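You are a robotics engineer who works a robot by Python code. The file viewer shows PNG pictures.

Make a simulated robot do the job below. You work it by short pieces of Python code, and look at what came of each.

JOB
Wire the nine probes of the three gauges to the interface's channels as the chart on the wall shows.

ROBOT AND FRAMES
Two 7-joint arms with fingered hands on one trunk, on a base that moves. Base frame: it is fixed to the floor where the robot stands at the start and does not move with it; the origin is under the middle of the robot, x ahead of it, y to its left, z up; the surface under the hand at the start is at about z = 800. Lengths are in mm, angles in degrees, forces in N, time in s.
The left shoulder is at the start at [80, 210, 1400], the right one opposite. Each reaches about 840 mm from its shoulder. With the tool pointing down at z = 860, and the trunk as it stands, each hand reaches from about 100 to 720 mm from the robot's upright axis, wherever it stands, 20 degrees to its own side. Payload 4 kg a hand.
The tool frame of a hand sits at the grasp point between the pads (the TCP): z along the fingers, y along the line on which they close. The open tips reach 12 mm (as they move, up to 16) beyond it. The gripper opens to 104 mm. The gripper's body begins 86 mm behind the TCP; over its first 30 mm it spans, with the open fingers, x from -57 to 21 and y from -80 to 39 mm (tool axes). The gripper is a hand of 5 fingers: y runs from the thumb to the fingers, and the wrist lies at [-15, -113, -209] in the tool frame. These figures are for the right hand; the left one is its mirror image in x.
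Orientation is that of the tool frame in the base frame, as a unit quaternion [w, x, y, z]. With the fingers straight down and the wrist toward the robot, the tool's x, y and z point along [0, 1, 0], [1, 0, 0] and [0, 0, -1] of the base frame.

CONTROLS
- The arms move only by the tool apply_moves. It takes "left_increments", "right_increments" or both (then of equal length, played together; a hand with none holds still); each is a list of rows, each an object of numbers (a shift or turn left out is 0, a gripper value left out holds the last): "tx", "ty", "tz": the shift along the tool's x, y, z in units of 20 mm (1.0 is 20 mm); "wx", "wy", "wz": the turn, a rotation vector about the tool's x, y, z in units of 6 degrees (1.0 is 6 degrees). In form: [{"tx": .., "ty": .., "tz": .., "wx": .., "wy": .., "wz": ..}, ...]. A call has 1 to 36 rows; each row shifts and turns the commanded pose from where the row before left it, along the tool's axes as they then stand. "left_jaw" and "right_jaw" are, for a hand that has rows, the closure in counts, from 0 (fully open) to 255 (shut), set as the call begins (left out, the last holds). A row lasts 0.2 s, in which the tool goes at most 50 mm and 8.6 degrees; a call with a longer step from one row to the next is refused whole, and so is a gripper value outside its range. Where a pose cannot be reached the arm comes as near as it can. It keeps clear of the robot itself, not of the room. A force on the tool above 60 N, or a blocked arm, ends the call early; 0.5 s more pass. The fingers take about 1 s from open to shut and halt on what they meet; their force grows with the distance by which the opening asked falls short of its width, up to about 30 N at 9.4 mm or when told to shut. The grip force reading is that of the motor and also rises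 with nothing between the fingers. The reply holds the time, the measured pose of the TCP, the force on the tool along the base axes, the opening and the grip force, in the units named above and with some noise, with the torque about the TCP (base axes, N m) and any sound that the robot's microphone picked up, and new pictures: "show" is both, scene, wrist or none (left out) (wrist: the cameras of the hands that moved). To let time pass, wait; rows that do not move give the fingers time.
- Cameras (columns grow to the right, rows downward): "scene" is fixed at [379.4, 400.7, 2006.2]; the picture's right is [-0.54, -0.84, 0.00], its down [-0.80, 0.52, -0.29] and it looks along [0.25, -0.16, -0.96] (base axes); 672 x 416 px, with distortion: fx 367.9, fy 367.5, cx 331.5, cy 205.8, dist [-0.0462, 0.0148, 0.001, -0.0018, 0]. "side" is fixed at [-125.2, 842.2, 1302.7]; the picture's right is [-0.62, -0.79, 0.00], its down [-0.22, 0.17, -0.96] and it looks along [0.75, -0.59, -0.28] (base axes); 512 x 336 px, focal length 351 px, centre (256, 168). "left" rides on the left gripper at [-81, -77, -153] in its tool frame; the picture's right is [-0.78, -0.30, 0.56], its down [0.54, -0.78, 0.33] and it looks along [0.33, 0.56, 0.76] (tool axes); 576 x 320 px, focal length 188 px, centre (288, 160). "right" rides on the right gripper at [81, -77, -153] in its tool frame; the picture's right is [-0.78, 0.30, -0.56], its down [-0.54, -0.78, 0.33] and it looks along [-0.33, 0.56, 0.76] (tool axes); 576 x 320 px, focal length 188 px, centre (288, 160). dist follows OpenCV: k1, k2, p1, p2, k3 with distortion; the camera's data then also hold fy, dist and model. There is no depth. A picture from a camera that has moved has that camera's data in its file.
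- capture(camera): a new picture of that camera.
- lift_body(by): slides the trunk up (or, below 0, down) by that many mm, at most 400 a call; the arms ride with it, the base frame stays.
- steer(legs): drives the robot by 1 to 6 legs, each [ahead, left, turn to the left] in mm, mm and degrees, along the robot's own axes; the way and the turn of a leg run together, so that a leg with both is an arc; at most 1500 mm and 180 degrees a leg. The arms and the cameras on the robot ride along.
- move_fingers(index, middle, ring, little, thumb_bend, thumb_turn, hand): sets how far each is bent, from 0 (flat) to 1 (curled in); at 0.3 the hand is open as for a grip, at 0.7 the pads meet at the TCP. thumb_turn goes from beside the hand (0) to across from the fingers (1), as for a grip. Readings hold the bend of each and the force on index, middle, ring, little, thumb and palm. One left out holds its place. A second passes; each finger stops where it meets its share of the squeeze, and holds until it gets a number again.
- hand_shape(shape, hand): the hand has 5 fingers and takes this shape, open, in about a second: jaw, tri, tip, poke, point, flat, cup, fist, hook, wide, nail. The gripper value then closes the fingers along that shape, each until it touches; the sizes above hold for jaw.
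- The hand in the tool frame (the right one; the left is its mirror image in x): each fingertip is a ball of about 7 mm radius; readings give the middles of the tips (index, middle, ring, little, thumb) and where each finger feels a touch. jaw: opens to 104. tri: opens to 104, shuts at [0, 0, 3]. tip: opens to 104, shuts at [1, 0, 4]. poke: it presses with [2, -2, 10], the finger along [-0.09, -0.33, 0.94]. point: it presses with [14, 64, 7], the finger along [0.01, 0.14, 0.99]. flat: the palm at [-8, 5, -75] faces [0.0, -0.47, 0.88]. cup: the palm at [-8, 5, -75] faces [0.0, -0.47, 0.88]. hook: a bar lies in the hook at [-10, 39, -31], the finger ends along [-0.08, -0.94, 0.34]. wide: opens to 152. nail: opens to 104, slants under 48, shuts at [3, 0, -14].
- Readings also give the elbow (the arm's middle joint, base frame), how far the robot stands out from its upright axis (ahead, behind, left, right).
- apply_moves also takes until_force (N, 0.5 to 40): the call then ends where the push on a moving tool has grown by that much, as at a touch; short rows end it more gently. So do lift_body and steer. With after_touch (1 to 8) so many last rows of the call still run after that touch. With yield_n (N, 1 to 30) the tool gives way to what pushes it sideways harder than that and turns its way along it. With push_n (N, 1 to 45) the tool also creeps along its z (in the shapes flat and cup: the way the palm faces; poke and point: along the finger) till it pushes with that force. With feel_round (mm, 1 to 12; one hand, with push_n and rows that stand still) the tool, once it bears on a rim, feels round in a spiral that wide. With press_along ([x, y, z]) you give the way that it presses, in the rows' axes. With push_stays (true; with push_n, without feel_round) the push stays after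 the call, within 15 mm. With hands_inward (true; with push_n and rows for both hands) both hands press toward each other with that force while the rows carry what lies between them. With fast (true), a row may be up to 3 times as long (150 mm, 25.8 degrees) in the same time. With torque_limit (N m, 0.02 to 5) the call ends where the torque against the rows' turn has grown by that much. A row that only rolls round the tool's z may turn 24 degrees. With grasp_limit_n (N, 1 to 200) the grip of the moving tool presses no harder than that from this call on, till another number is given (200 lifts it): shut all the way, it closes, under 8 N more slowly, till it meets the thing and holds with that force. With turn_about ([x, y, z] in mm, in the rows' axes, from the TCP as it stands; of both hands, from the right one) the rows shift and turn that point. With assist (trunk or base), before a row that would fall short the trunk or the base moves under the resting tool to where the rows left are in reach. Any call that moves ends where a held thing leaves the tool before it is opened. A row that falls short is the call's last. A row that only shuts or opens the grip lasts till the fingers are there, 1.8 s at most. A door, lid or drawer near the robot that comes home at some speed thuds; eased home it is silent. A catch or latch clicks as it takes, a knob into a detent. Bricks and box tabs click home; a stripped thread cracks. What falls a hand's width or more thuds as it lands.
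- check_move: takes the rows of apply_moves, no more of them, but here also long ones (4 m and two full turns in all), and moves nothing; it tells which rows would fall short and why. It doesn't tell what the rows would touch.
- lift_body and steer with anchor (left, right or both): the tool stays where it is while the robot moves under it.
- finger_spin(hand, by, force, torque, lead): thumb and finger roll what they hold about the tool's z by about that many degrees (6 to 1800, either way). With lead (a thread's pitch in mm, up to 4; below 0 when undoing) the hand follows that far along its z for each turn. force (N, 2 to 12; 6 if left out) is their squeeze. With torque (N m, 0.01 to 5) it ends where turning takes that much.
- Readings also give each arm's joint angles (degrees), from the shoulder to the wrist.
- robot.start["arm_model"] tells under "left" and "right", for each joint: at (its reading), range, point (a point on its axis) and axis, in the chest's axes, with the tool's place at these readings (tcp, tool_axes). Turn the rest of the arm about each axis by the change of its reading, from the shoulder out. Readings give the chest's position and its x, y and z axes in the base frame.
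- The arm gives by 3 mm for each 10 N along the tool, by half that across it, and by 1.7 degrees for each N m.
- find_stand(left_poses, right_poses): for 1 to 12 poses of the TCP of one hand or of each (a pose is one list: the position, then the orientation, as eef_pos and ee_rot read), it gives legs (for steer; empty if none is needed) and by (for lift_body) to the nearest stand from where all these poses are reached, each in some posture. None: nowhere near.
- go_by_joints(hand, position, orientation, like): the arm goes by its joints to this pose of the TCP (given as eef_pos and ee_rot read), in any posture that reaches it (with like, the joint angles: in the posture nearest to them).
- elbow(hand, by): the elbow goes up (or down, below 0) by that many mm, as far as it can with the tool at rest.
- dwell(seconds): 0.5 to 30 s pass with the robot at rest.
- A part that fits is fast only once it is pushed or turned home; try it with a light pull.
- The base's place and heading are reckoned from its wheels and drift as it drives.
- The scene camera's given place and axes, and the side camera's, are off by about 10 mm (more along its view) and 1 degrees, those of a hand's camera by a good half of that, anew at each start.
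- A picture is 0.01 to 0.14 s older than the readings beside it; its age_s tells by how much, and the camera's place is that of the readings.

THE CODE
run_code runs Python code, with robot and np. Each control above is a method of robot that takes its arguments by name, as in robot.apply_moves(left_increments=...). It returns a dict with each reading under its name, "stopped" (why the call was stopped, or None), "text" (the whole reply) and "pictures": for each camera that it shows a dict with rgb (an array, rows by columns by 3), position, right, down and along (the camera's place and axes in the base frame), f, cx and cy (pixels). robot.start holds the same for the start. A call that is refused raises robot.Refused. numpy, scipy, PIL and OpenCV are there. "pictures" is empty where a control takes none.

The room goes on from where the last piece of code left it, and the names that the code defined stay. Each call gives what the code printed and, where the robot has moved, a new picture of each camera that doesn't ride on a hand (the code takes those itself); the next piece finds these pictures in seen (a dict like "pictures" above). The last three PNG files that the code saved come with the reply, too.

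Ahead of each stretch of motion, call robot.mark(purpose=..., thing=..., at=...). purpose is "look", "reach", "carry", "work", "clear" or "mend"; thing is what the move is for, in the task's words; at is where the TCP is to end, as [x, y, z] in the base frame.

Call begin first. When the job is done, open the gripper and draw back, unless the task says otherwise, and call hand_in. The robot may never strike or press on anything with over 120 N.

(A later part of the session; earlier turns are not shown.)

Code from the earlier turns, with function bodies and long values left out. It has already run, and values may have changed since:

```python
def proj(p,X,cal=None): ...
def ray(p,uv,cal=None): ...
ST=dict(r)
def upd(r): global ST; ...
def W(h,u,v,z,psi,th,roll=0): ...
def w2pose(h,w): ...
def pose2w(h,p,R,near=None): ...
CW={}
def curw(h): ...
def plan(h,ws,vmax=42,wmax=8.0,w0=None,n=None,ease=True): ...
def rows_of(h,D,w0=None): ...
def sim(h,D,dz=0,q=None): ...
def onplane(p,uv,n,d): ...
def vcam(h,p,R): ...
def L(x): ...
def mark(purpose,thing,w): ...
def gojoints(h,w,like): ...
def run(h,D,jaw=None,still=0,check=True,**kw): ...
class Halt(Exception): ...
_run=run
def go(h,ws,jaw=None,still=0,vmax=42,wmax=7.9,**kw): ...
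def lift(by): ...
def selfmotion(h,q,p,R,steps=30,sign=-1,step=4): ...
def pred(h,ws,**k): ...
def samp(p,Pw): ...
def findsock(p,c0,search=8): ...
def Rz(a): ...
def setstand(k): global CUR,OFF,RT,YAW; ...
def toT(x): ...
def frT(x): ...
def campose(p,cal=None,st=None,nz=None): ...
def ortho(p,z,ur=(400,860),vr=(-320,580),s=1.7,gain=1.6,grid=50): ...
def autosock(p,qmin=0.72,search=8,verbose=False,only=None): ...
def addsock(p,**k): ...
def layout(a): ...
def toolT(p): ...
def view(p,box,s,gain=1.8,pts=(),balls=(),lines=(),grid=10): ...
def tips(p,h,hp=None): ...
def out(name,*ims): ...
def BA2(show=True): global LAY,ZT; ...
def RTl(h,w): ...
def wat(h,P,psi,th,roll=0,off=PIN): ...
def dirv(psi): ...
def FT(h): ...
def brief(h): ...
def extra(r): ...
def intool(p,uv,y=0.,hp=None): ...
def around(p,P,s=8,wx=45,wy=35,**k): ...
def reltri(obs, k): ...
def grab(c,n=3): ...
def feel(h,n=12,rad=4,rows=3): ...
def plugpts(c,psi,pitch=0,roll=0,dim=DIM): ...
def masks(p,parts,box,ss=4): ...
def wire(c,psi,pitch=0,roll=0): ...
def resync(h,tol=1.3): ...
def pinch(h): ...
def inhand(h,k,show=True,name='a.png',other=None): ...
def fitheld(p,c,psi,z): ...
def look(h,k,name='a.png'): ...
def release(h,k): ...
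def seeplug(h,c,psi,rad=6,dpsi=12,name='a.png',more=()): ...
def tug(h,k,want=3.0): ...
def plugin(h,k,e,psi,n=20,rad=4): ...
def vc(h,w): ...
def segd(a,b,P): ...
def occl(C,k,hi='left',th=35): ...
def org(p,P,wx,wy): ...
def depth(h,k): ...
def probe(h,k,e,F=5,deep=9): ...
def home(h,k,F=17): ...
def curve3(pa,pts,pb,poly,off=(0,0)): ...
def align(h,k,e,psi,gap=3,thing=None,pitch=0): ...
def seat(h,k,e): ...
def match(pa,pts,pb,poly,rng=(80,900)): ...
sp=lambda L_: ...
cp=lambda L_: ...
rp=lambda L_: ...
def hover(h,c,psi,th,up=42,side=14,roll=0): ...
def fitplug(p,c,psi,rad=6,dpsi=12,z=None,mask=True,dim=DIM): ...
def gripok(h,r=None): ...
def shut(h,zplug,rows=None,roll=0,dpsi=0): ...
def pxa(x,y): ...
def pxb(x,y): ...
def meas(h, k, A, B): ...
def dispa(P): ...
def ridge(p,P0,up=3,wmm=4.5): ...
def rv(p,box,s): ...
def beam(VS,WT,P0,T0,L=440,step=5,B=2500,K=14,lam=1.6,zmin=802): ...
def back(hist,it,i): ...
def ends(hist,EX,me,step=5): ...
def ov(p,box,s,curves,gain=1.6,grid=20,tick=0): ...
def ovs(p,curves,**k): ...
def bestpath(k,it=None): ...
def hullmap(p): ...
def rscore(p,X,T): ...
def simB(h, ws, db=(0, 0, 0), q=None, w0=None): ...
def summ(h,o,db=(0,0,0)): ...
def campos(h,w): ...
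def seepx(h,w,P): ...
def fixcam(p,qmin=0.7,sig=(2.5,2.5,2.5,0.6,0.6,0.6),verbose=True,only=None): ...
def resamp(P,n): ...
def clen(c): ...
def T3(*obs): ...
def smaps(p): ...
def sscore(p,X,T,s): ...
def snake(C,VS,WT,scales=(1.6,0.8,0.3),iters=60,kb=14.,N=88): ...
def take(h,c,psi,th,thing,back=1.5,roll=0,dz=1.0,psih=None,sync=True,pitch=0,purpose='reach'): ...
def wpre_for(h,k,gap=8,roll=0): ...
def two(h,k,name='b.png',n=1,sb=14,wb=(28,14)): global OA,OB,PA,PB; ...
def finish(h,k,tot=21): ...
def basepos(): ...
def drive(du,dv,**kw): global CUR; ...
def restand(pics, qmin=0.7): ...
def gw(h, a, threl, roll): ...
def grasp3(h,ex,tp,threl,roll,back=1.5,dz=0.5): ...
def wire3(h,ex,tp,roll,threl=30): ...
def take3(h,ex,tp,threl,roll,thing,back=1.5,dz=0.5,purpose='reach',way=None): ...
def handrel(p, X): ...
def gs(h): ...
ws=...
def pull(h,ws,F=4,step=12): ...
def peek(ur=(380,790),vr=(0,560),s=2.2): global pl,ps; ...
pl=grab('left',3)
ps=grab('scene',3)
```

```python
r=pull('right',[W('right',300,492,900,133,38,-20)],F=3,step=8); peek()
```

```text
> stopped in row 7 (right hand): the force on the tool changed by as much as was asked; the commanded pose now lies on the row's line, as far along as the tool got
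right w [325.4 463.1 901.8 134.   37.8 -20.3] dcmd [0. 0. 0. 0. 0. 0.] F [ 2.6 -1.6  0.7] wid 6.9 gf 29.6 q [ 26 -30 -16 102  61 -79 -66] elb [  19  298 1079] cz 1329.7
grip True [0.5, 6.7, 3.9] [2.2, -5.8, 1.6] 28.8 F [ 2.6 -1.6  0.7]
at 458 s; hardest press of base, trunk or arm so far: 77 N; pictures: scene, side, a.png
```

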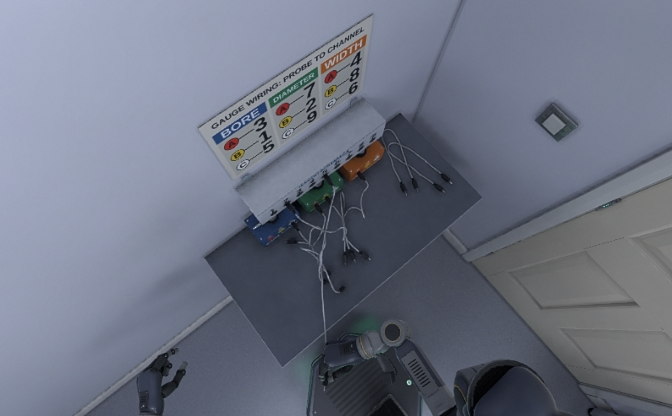

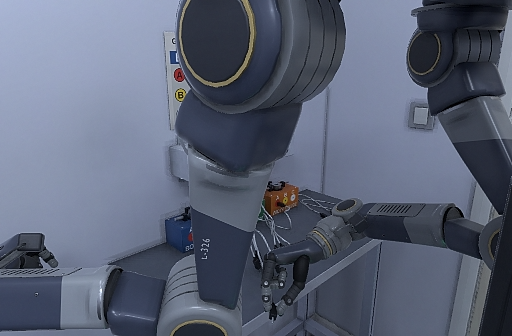

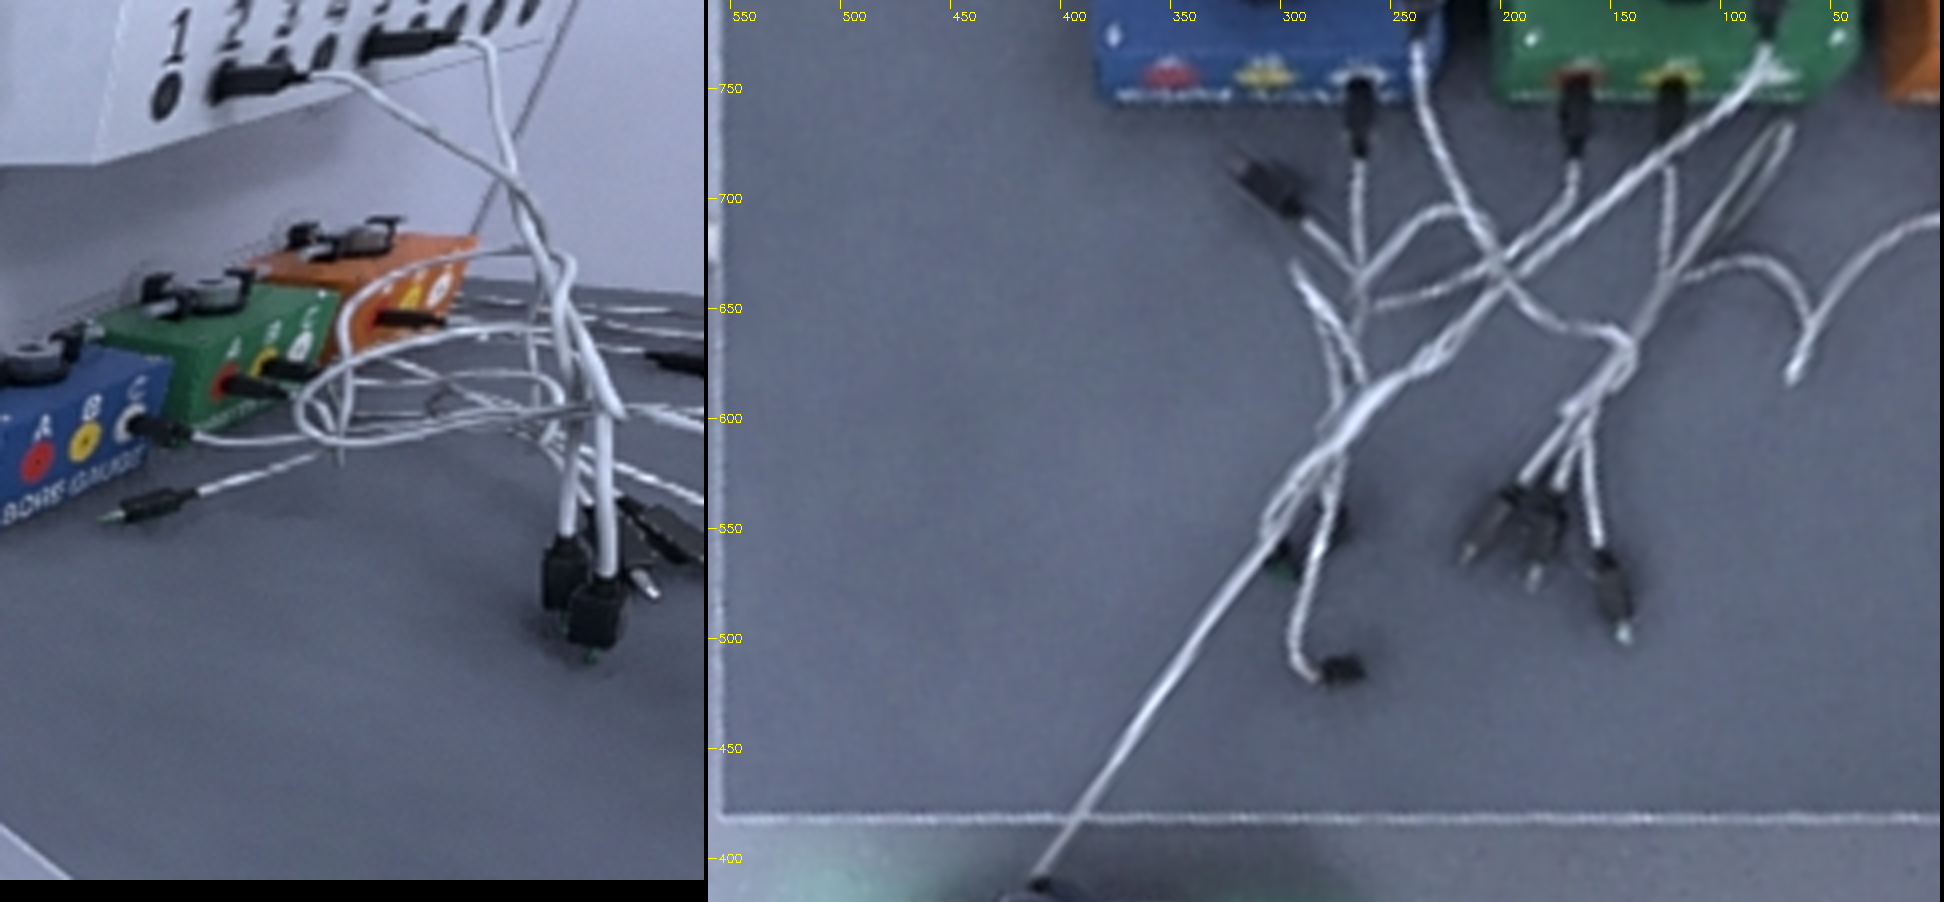

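```python
r=pull('right',[W('right',295,500,900,131,38,-20)],F=3,step=6); peek()
```

```text
> stopped in row 4 (right hand): the force on the tool changed by as much as was asked; the commanded pose now lies on the row's line, as far along as the tool got
right w [319.3 470.7 900.6 133.2  37.6 -19.9] dcmd [0. 0. 0. 0. 0. 0.] F [ 3.5 -2.6  0.8] wid 6.9 gf 29.9 q [ 26 -32 -17 102  61 -77 -66] elb [   8  301 1087] cz 1329.7
grip True [0.7, 6.5, 4.0] [0.7, -6.6, 1.8] 29.1 F [ 3.5 -2.6  0.8]
at 460 s; hardest press of base, trunk or arm so far: 77 N; pictures: scene, side, a.png
```

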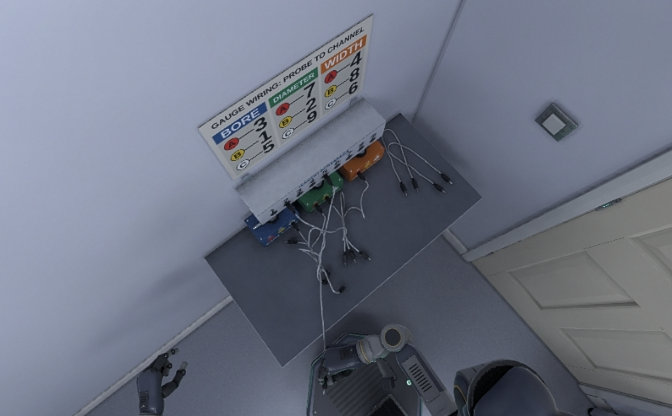

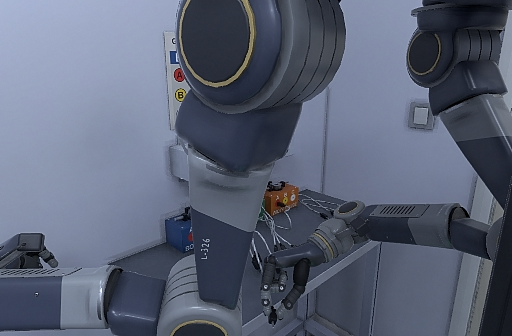

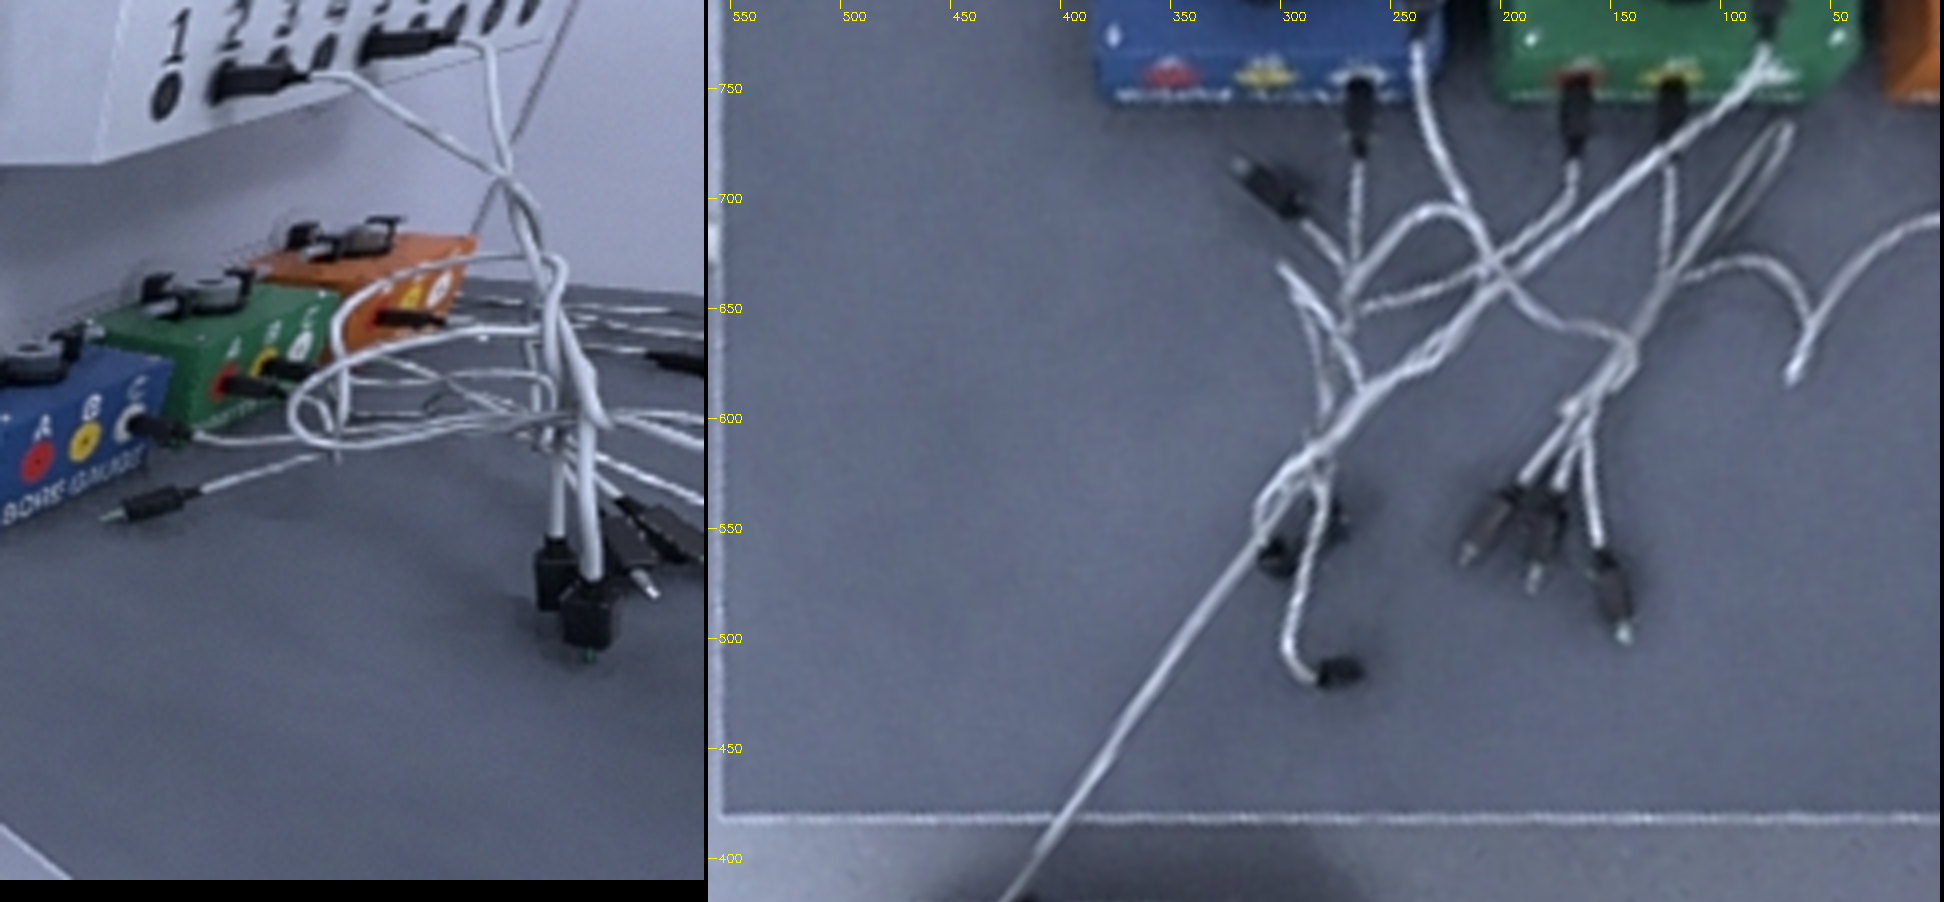

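```python
K=np.array([580,285,890.])
for w in [W('left',665,380,895,-110,30,15),W('left',665,380,880,-120,33,25),W('left',650,400,880,-130,35,35),W('left',660,390,870,-110,45,30),W('left',640,380,880,-100,33,25)]:
    print(w,campos('left',w)[0],seepx('left',w,K),seepx('left',w,K+[-40,25,-20]),seepx('left',w,K+[60,-30,20]))
w1=W('left',660,385,885,-112,35,22)
o=pred('left',[W('left',650,540,920,-105,34,24),w1])
```

```text
[ 665.  380.  895. -110.   30.   15.] [ 555.2  426.7 1042.2] [432. 195. 165.] [463. 262. 142.] [392. 135. 203.]
[ 665.  380.  880. -120.   33.   25.] [ 549.2  464.7 1003.7] [421. 164. 176.] [466. 216. 146.] [372. 123. 222.]
[ 650.  400.  880. -130.   35.   35.] [540.  520.3 976.6] [389. 147. 223.] [429. 176. 188.] [347. 126. 274.]
[ 660.  390.  870. -110.   45.   30.] [537.  488.9 974.8] [424. 172. 183.] [465. 222. 147.] [381. 134. 235.]
[ 640.  380.  880. -100.   33.   25.] [ 502.2  419.9 1003.7] [416. 180. 159.] [442. 246. 129.] [385. 128. 206.]
 pred left n 10 q [-25.5  23.8  23.1  53.4  63.  -43.7 -52.3] err 0.0 minmargin 32 elb [ 261.4  598.9 1048.2] elb vmin 599 elb zmin 1036 wrist [555.6 569.9 993.4]
at 460 s; hardest press of base, trunk or arm so far: 77 N; pictures: none, as the robot has not moved
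```

```python
w1=W('left',650,378,888,-106,32,20)
mark('look','knot of the leads',w1)
go('left',[W('left',640,540,925,-103,33,23),w1])
pl6=grab('left',5); fixcam(pl6); ps6=grab('scene',6); gs('right')
out('a.png',view(pl6,(300,20,576,320),4.6,gain=1.5,grid=20))
```

```text
left w [ 650.5  376.5  886.1 -106.    32.    20.2] dcmd [ 0.5 -1.5 -1.9  0.  -0.   0.2] F [ 0.7  0.4 -0.3] wid 27.2 gf 0.1 q [-31  18  20  63  52 -34 -34] elb [ 232  606 1037] cz 1329.1
left 3 nz [ 1.2 -1.1  0.6  0.2  0.   0. ] rms 0.04
grip True [0.5, 6.8, 4.3] [-0.1, -6.0, 2.0] 28.9 F [ 3.2 -1.8  0.2]
at 462 s; hardest press of base, trunk or arm so far: 77 N; pictures: scene, side, a.png
```

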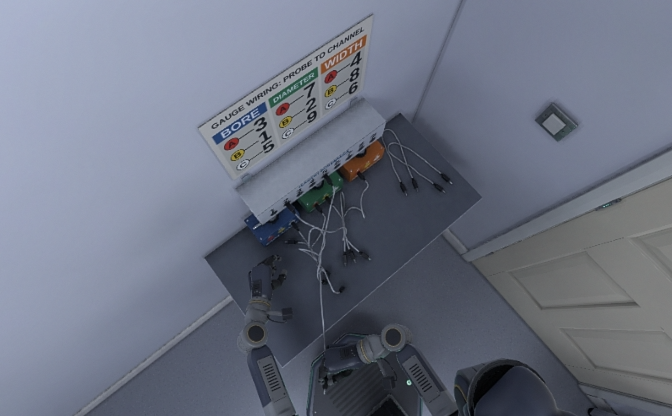

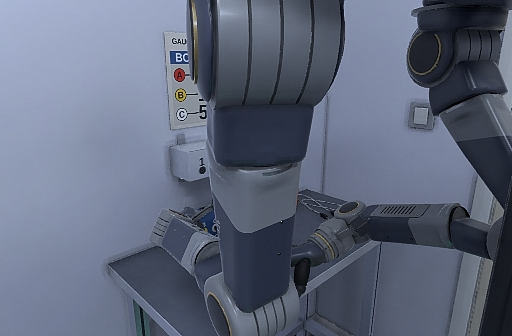

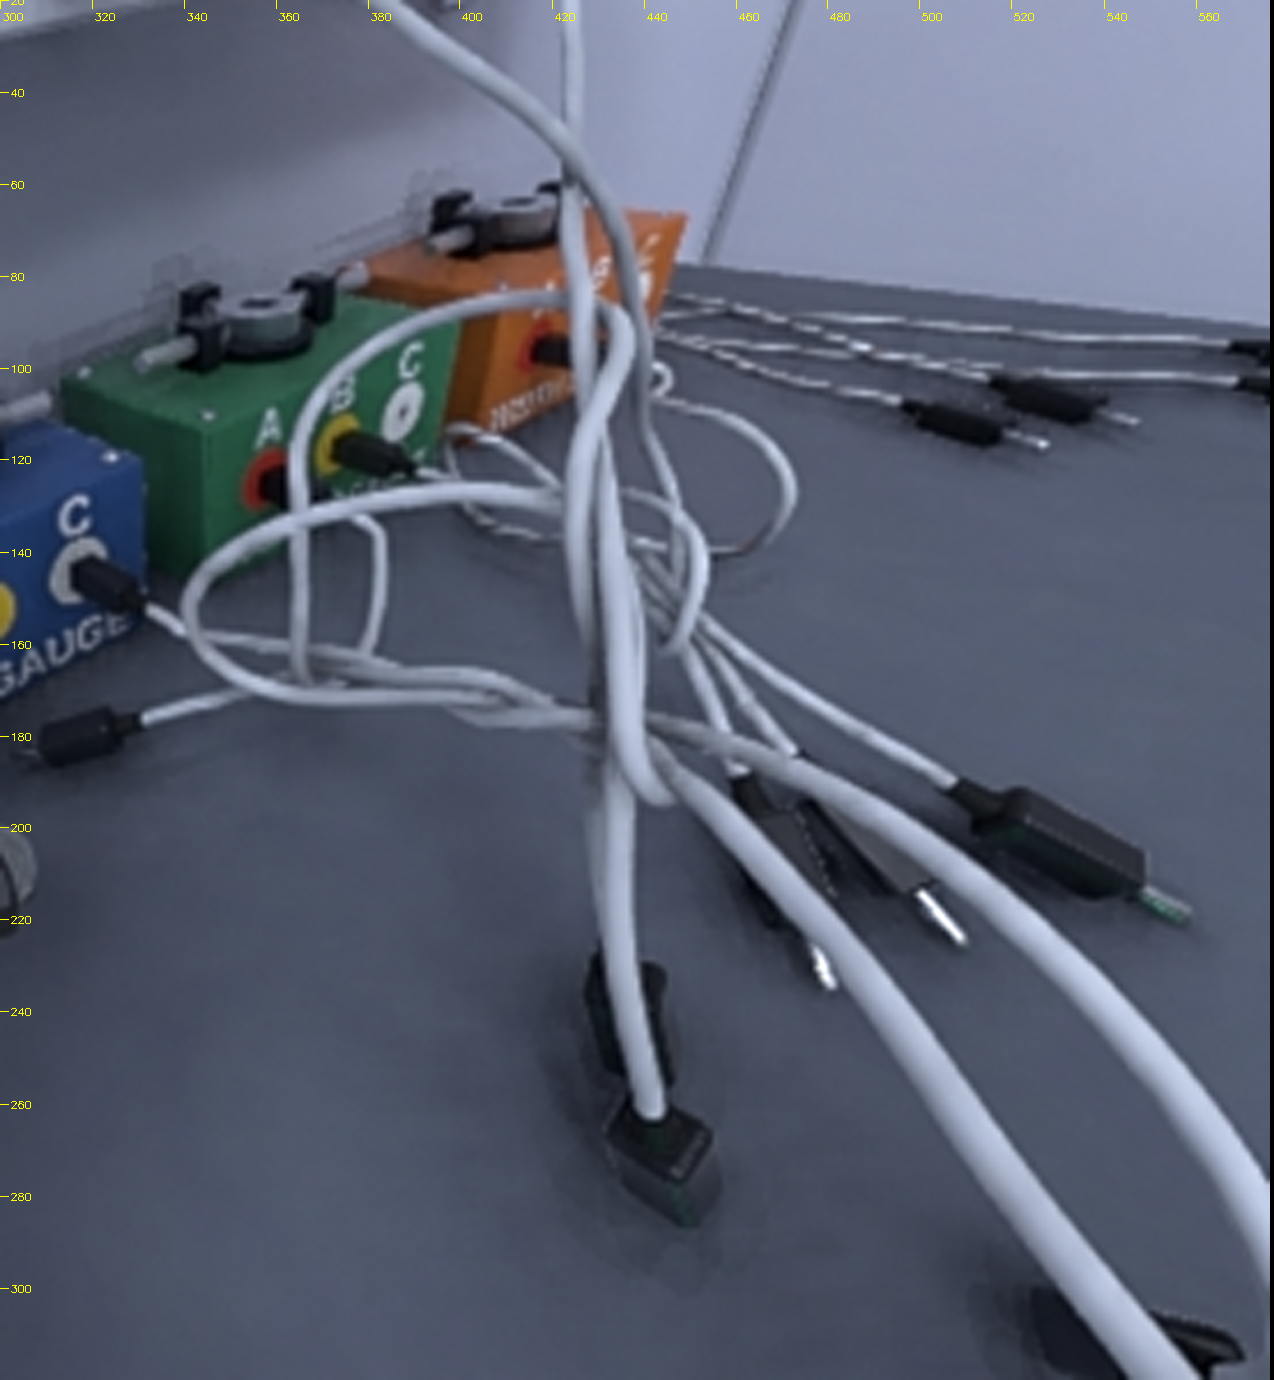

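```python
out('a.png',view(pl6,(385,70,475,215),10,gain=1.5,grid=10),view(ps6,(305,225,345,295),20,gain=1.6,grid=5)); out('b.png',view(pl6,(330,140,460,205),12,gain=1.6,grid=10))
```

```text
at 462 s; hardest press of base, trunk or arm so far: 77 N; pictures: a.png, b.png
```

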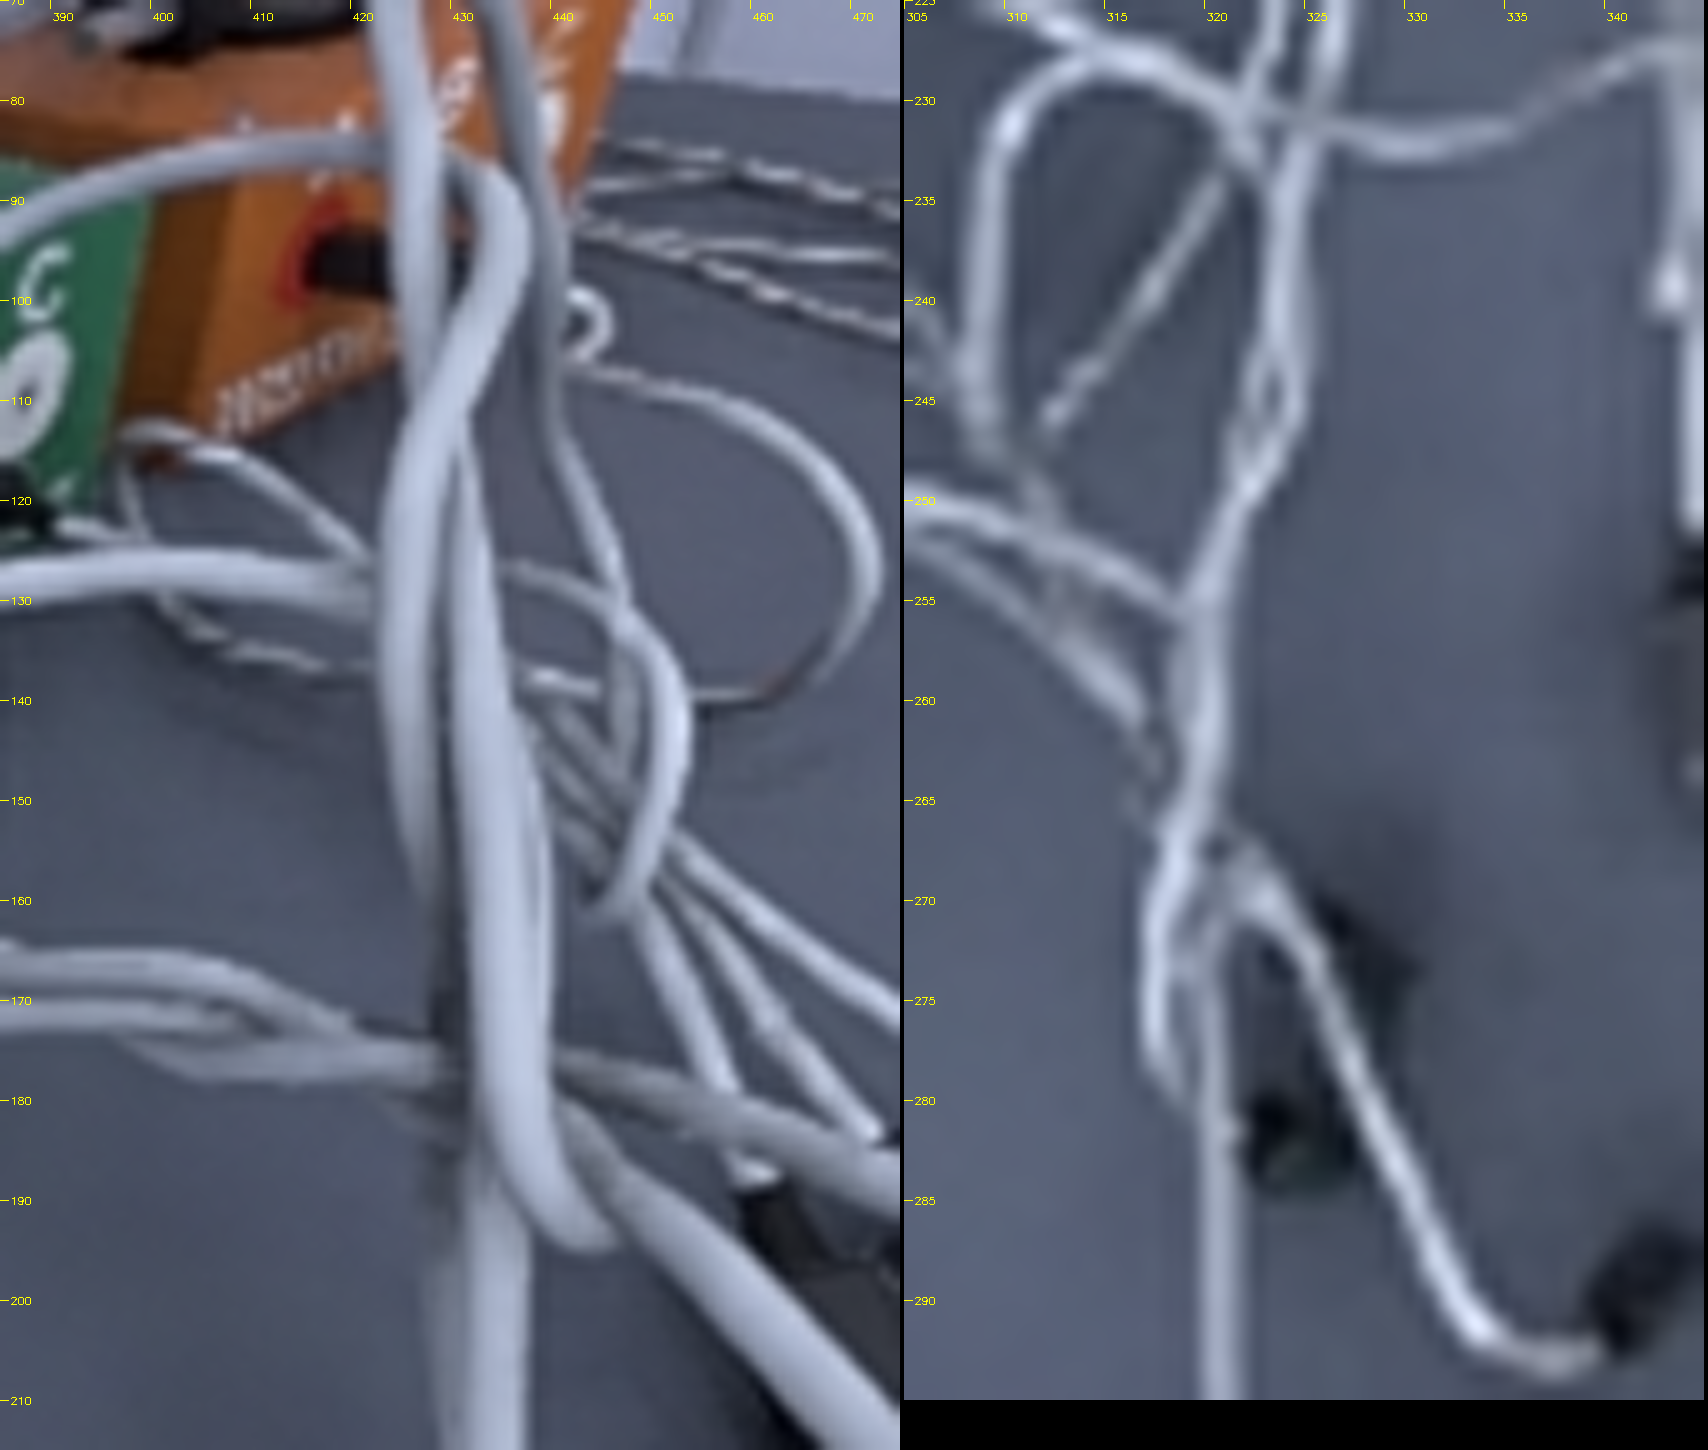

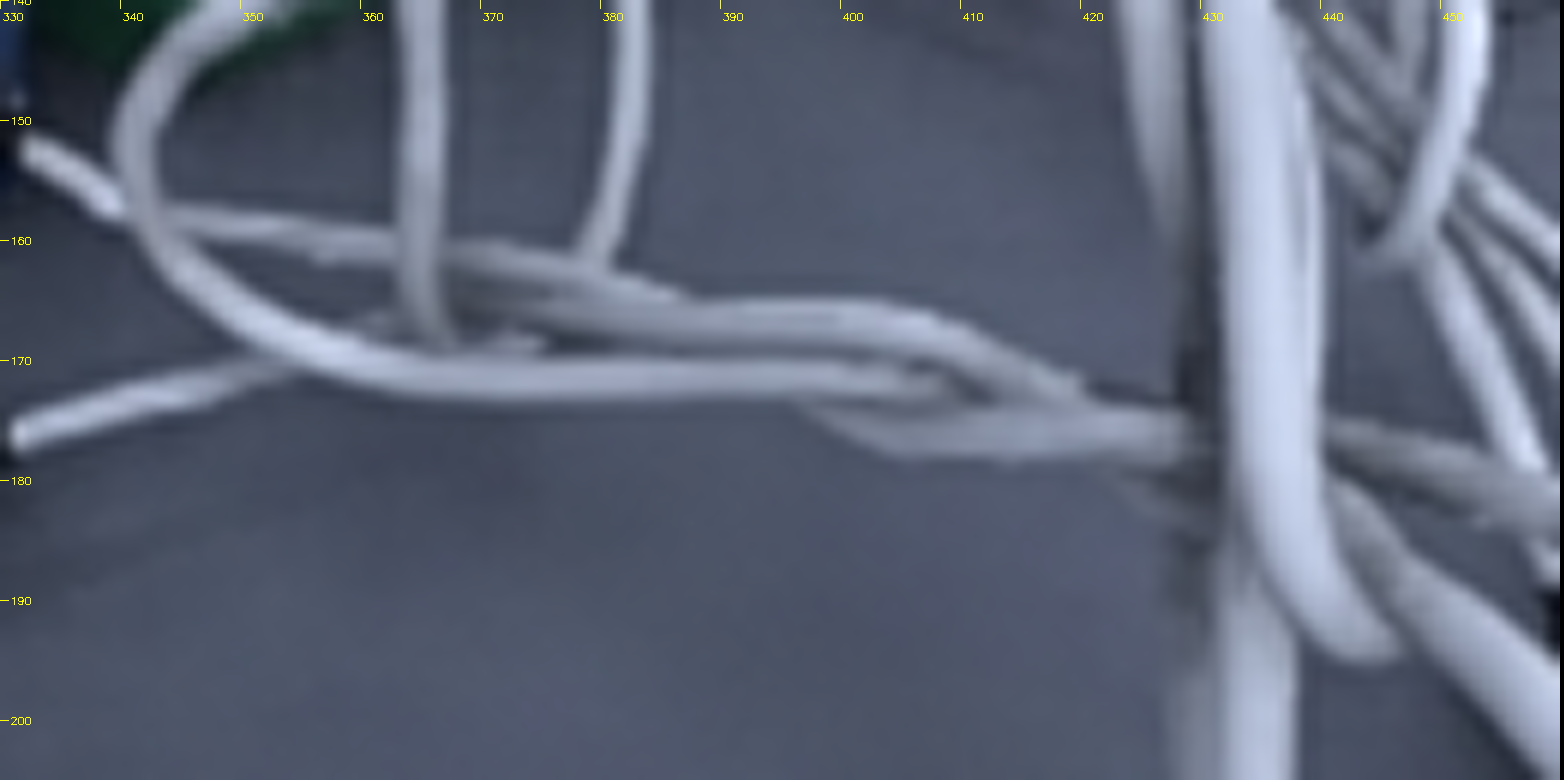

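```python
def epi(p,uv,q,poly):
    C,d=ray(p,uv); L=np.arange(60,700,0.5); X=C+np.outer(L,d); U=proj(q,X); P=resamp(np.c_[np.array(poly,float),np.zeros(len(poly))],200)[:,:2]
    D=np.linalg.norm(U[:,None]-P[None],axis=2).min(1); i=np.argmin(D); return X[i],round(float(D[i]),1)
out('a.png',view(ps6,(285,215,350,300),15,gain=1.6,grid=5))
up_=[(299,248.5),(305,249.7),(312,252.5),(319,255.5)]; lo_=[(299,249),(305,252),(311,256),(316,260.5),(320,266)]
for uv in [(420,129),(400,127),(370,131),(350,139),(341,152)]: print('upper',uv,*epi(pl6,uv,ps6,up_))
for uv in [(350,167),(370,171),(400,171)]: print('lower',uv,*epi(pl6,uv,ps6,lo_))
for uv in [(365,160),(365,130),(372,102),(400,87),(425,84)]: print('riser',uv,*epi(pl6,uv,ps6,[(311,248),(308.5,244),(309,235),(311,230),(315,227.5),(320,230),(323,235)]))
for uv in [(432,130),(435,160),(437,183),(444,193)]: print('thick',uv,*epi(pl6,uv,ps6,[(324,240),(321,252),(320,262),(318,268),(317,274),(318,279),(321,282)]))
print('frontplug',*epi(pl6,(441,262),ps6,[(321,281),(323,282),(326,283)]),*epi(pl6,(433,228),ps6,[(324,271),(326,272),(328,274)]))
for uv in [(450,180),(500,203),(560,265)]: print('P2',uv,*epi(pl6,uv,ps6,[(321,267),(324,271),(329,283),(334,291),(339,293)]))
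for uv in [(447,188),(480,220),(540,300)]: print('L1',uv,*epi(pl6,uv,ps6,[(322,269),(320.5,274),(321,295),(322,330)]))
```

```text
upper (420, 129) [597.5 272.8 927.5] 0.1
upper (400, 127) [610.3 279.6 927.6] 0.0
upper (370, 131) [631.9 289.5 919.8] 0.1
upper (350, 139) [647.5 298.8 908.5] 0.1
upper (341, 152) [656.4 302.2 889.3] 0.1
lower (350, 167) [647.2 296.9 870.3] 0.0
lower (370, 171) [626.2 289.5 873.4] 0.0
lower (400, 171) [598.5 285.2 888.5] 0.0
riser (365, 160) [647.1 271.9 867.4] 0.1
riser (365, 130) [653.8 268.7 904.4] 0.0
riser (372, 102) [646.8 271.6 939.1] 0.0
riser (400, 87) [649.9 223.8 939.9] 0.0
riser (425, 84) [625.6 224.6 946.7] 2.6
thick (432, 130) [590.1 270.  928.2] 0.0
thick (435, 160) [574.  290.9 917.9] 0.1
thick (437, 183) [563.6 305.1 911.4] 0.1
thick (444, 193) [556.5 310.8 911.2] 0.0
frontplug [539.8 307.7 843.2] 0.0 [559.2 281.6 842.1] 0.0
P2 (450, 180) [562.3 286.3 903.5] 0.1
P2 (500, 203) [534.5 292.1 907.7] 0.1
P2 (560, 265) [503.6 299.9 893.7] 0.1
L1 (447, 188) [560.4 292.2 900.4] 0.0
L1 (480, 220) [535.7 317.3 911.3] 0.1
L1 (540, 300) [506.2 336.4 905.1] 0.1
at 462 s; hardest press of base, trunk or arm so far: 77 N; pictures: a.png
```

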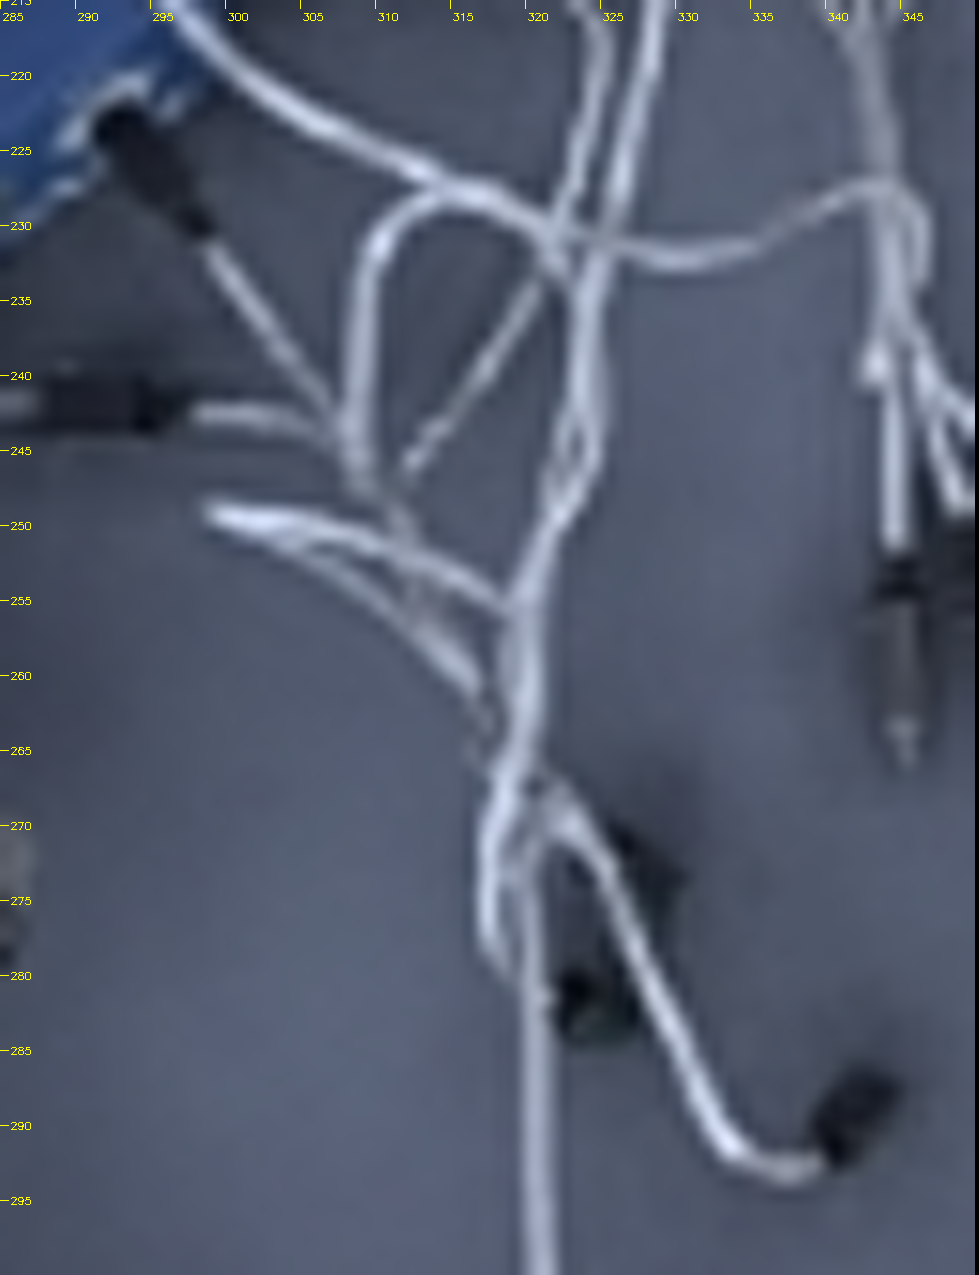

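```python
mark('mend','loop of the second loose lead, to draw it out of the knot',W('left',622,285,922,-155,15,20))
r=upd(robot.hand_shape(shape='tri',hand='left')); extra(r); print(ST['left_fingertips'])
P=np.array([622.,284.7,924.]); a=np.array([-21.6,-9.9,7.8]); a/=np.linalg.norm(a)
x=gw('left',a,0,20); print(x)
wg=wat('left',P,x[0],x[1],20,off=np.array([0,0,0.])); R=RTl('left',wg)
wh=wg.copy(); wh[:3]+=-R[:,2]*40-R[:,1]*8
resync('left'); ws=[W('left',650,345,950,-130,25,20),wh]; pred('left',ws)
go('left',ws,jaw=190); print(ST['left_fingertips'],ST['left_width'])
p=grab('left',3); fixcam(p); ps=grab('scene',2); gs('right')
out('a.png',view(p,(200,90,576,320),4,gain=1.7,grid=20,pts=[P,[610.3,279.6,927.6],[631.9,289.5,919.8],[597.5,272.8,927.5]]))
```

```text
[[-7.9, 56.2, 4.1], [9.6, 53.5, 5.0], [24.8, -7.1, -54.6], [36.1, -7.7, -61.4], [-0.1, -58.5, 1.7]]
[-148.5   19.4]
 pred left n 7 q [-24.7  36.2  10.6  54.9  50.  -65.2 -52.5] err 0.0 minmargin 50 elb [ 314.9  579.1 1075.8] elb vmin 579 elb zmin 1041 wrist [ 604.   499.7 1098.7]
left w [ 623.8  307.7  957.2 -148.8   19.5   19.9] dcmd [ 1.2 -1.3  0.5 -0.3  0.1 -0.1] F [-0.2  0.2  0.3] wid 27.8 gf 0.1 q [-26  36  13  55  48 -66 -53] elb [ 314  575 1076] cz 1329.4
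[[-7.8, 19.1, 4.5], [8.9, 18.3, 3.2], [24.8, -7.1, -54.6], [36.1, -7.7, -61.4], [0.6, -19.6, 3.1]] 27.8
left 6 nz [ 0.1 -0.7  1.1 -0.  -0.  -0. ] rms 0.03
grip True [0.3, 5.7, 4.3] [-2.9, -7.5, 1.8] 27.4 F [ 1.1 -1.2  1.1]
at 466 s; hardest press of base, trunk or arm so far: 77 N; pictures: scene, side, a.png
```

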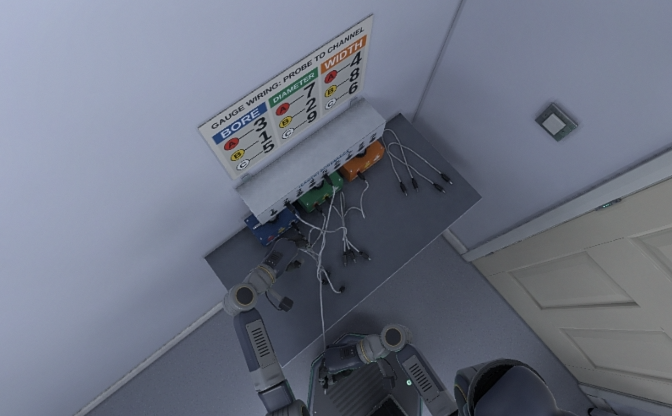

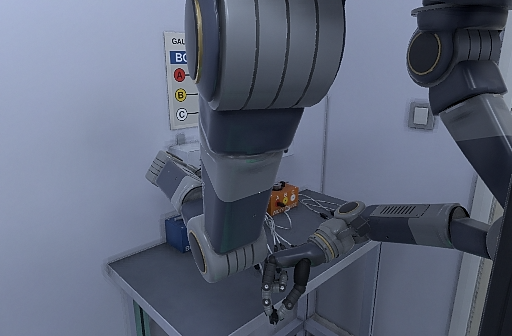

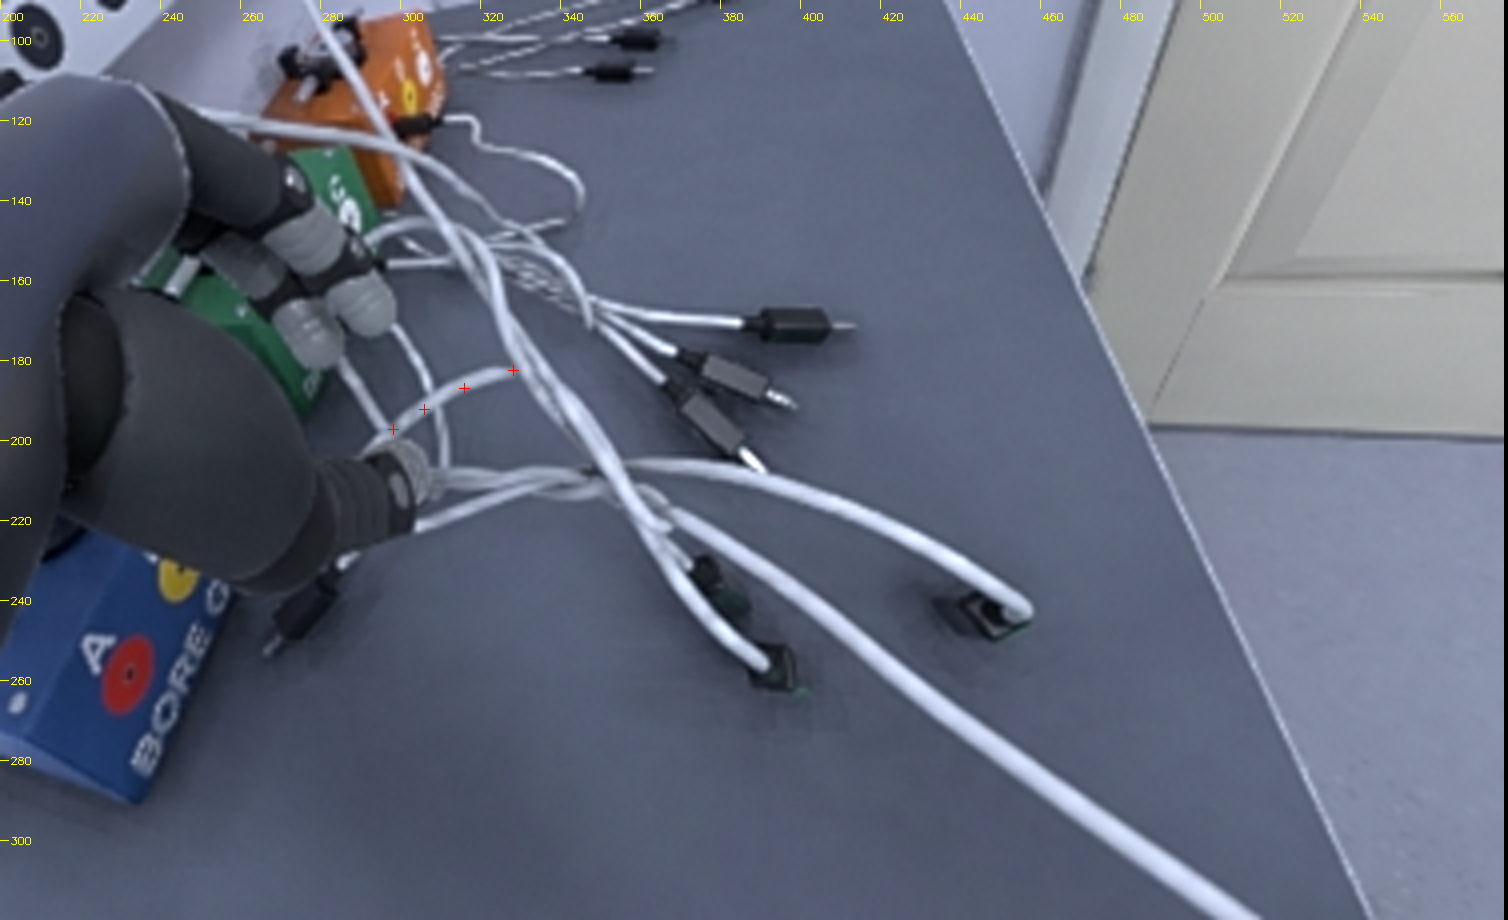

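```python
w0=CW['left']; wg=wat('left',P+[0,0,0.5],x[0],x[1],20,off=np.array([0,0,1.0]))
r=_run('left',np.array([w0+(wg-w0)*s for s in (0.3,0.65,0.9,1)]))
r=upd(robot.apply_moves(left_increments=[dict(tx=0.)]*3,left_jaw=255)); extra(r); print(ST['left_width'],ST['left_finger forces'],r.get('left_touch'),ST['left_fingertips'])
p=grab('left',1); q=grab('right',1); t,R=toolT(q)
out('a.png',view(p,(230,120,400,260),5,gain=2,grid=20),around(q,t,7,45,40,gain=2.6,grid=10)); gs('right')
```

```text
left w [ 621.8  283.   925.5 -148.8   19.5   19.9] dcmd [-0.3 -2.1  0.1 -0.3  0.1 -0.1] F [-0.1 -0.1  0.1] wid 27.5 gf 0.1 q [-29  38  13  47  50 -60 -57] elb [ 316  568 1083] cz 1329.4
0.2 [0.0, 0.0, 0.0, 0.0, 0.0, 0.1] None [[-8.7, 1.2, 3.2], [8.7, 0.0, 4.3], [25.2, -7.4, -58.9], [36.0, -8.5, -65.1], [-0.4, -5.4, 4.1]]
grip True [0.2, 6.0, 3.3] [1.6, -6.6, 2.1] 27.8 F [ 2.3 -2.6  0.1]
at 471 s; hardest press of base, trunk or arm so far: 77 N; pictures: scene, side, a.png
```

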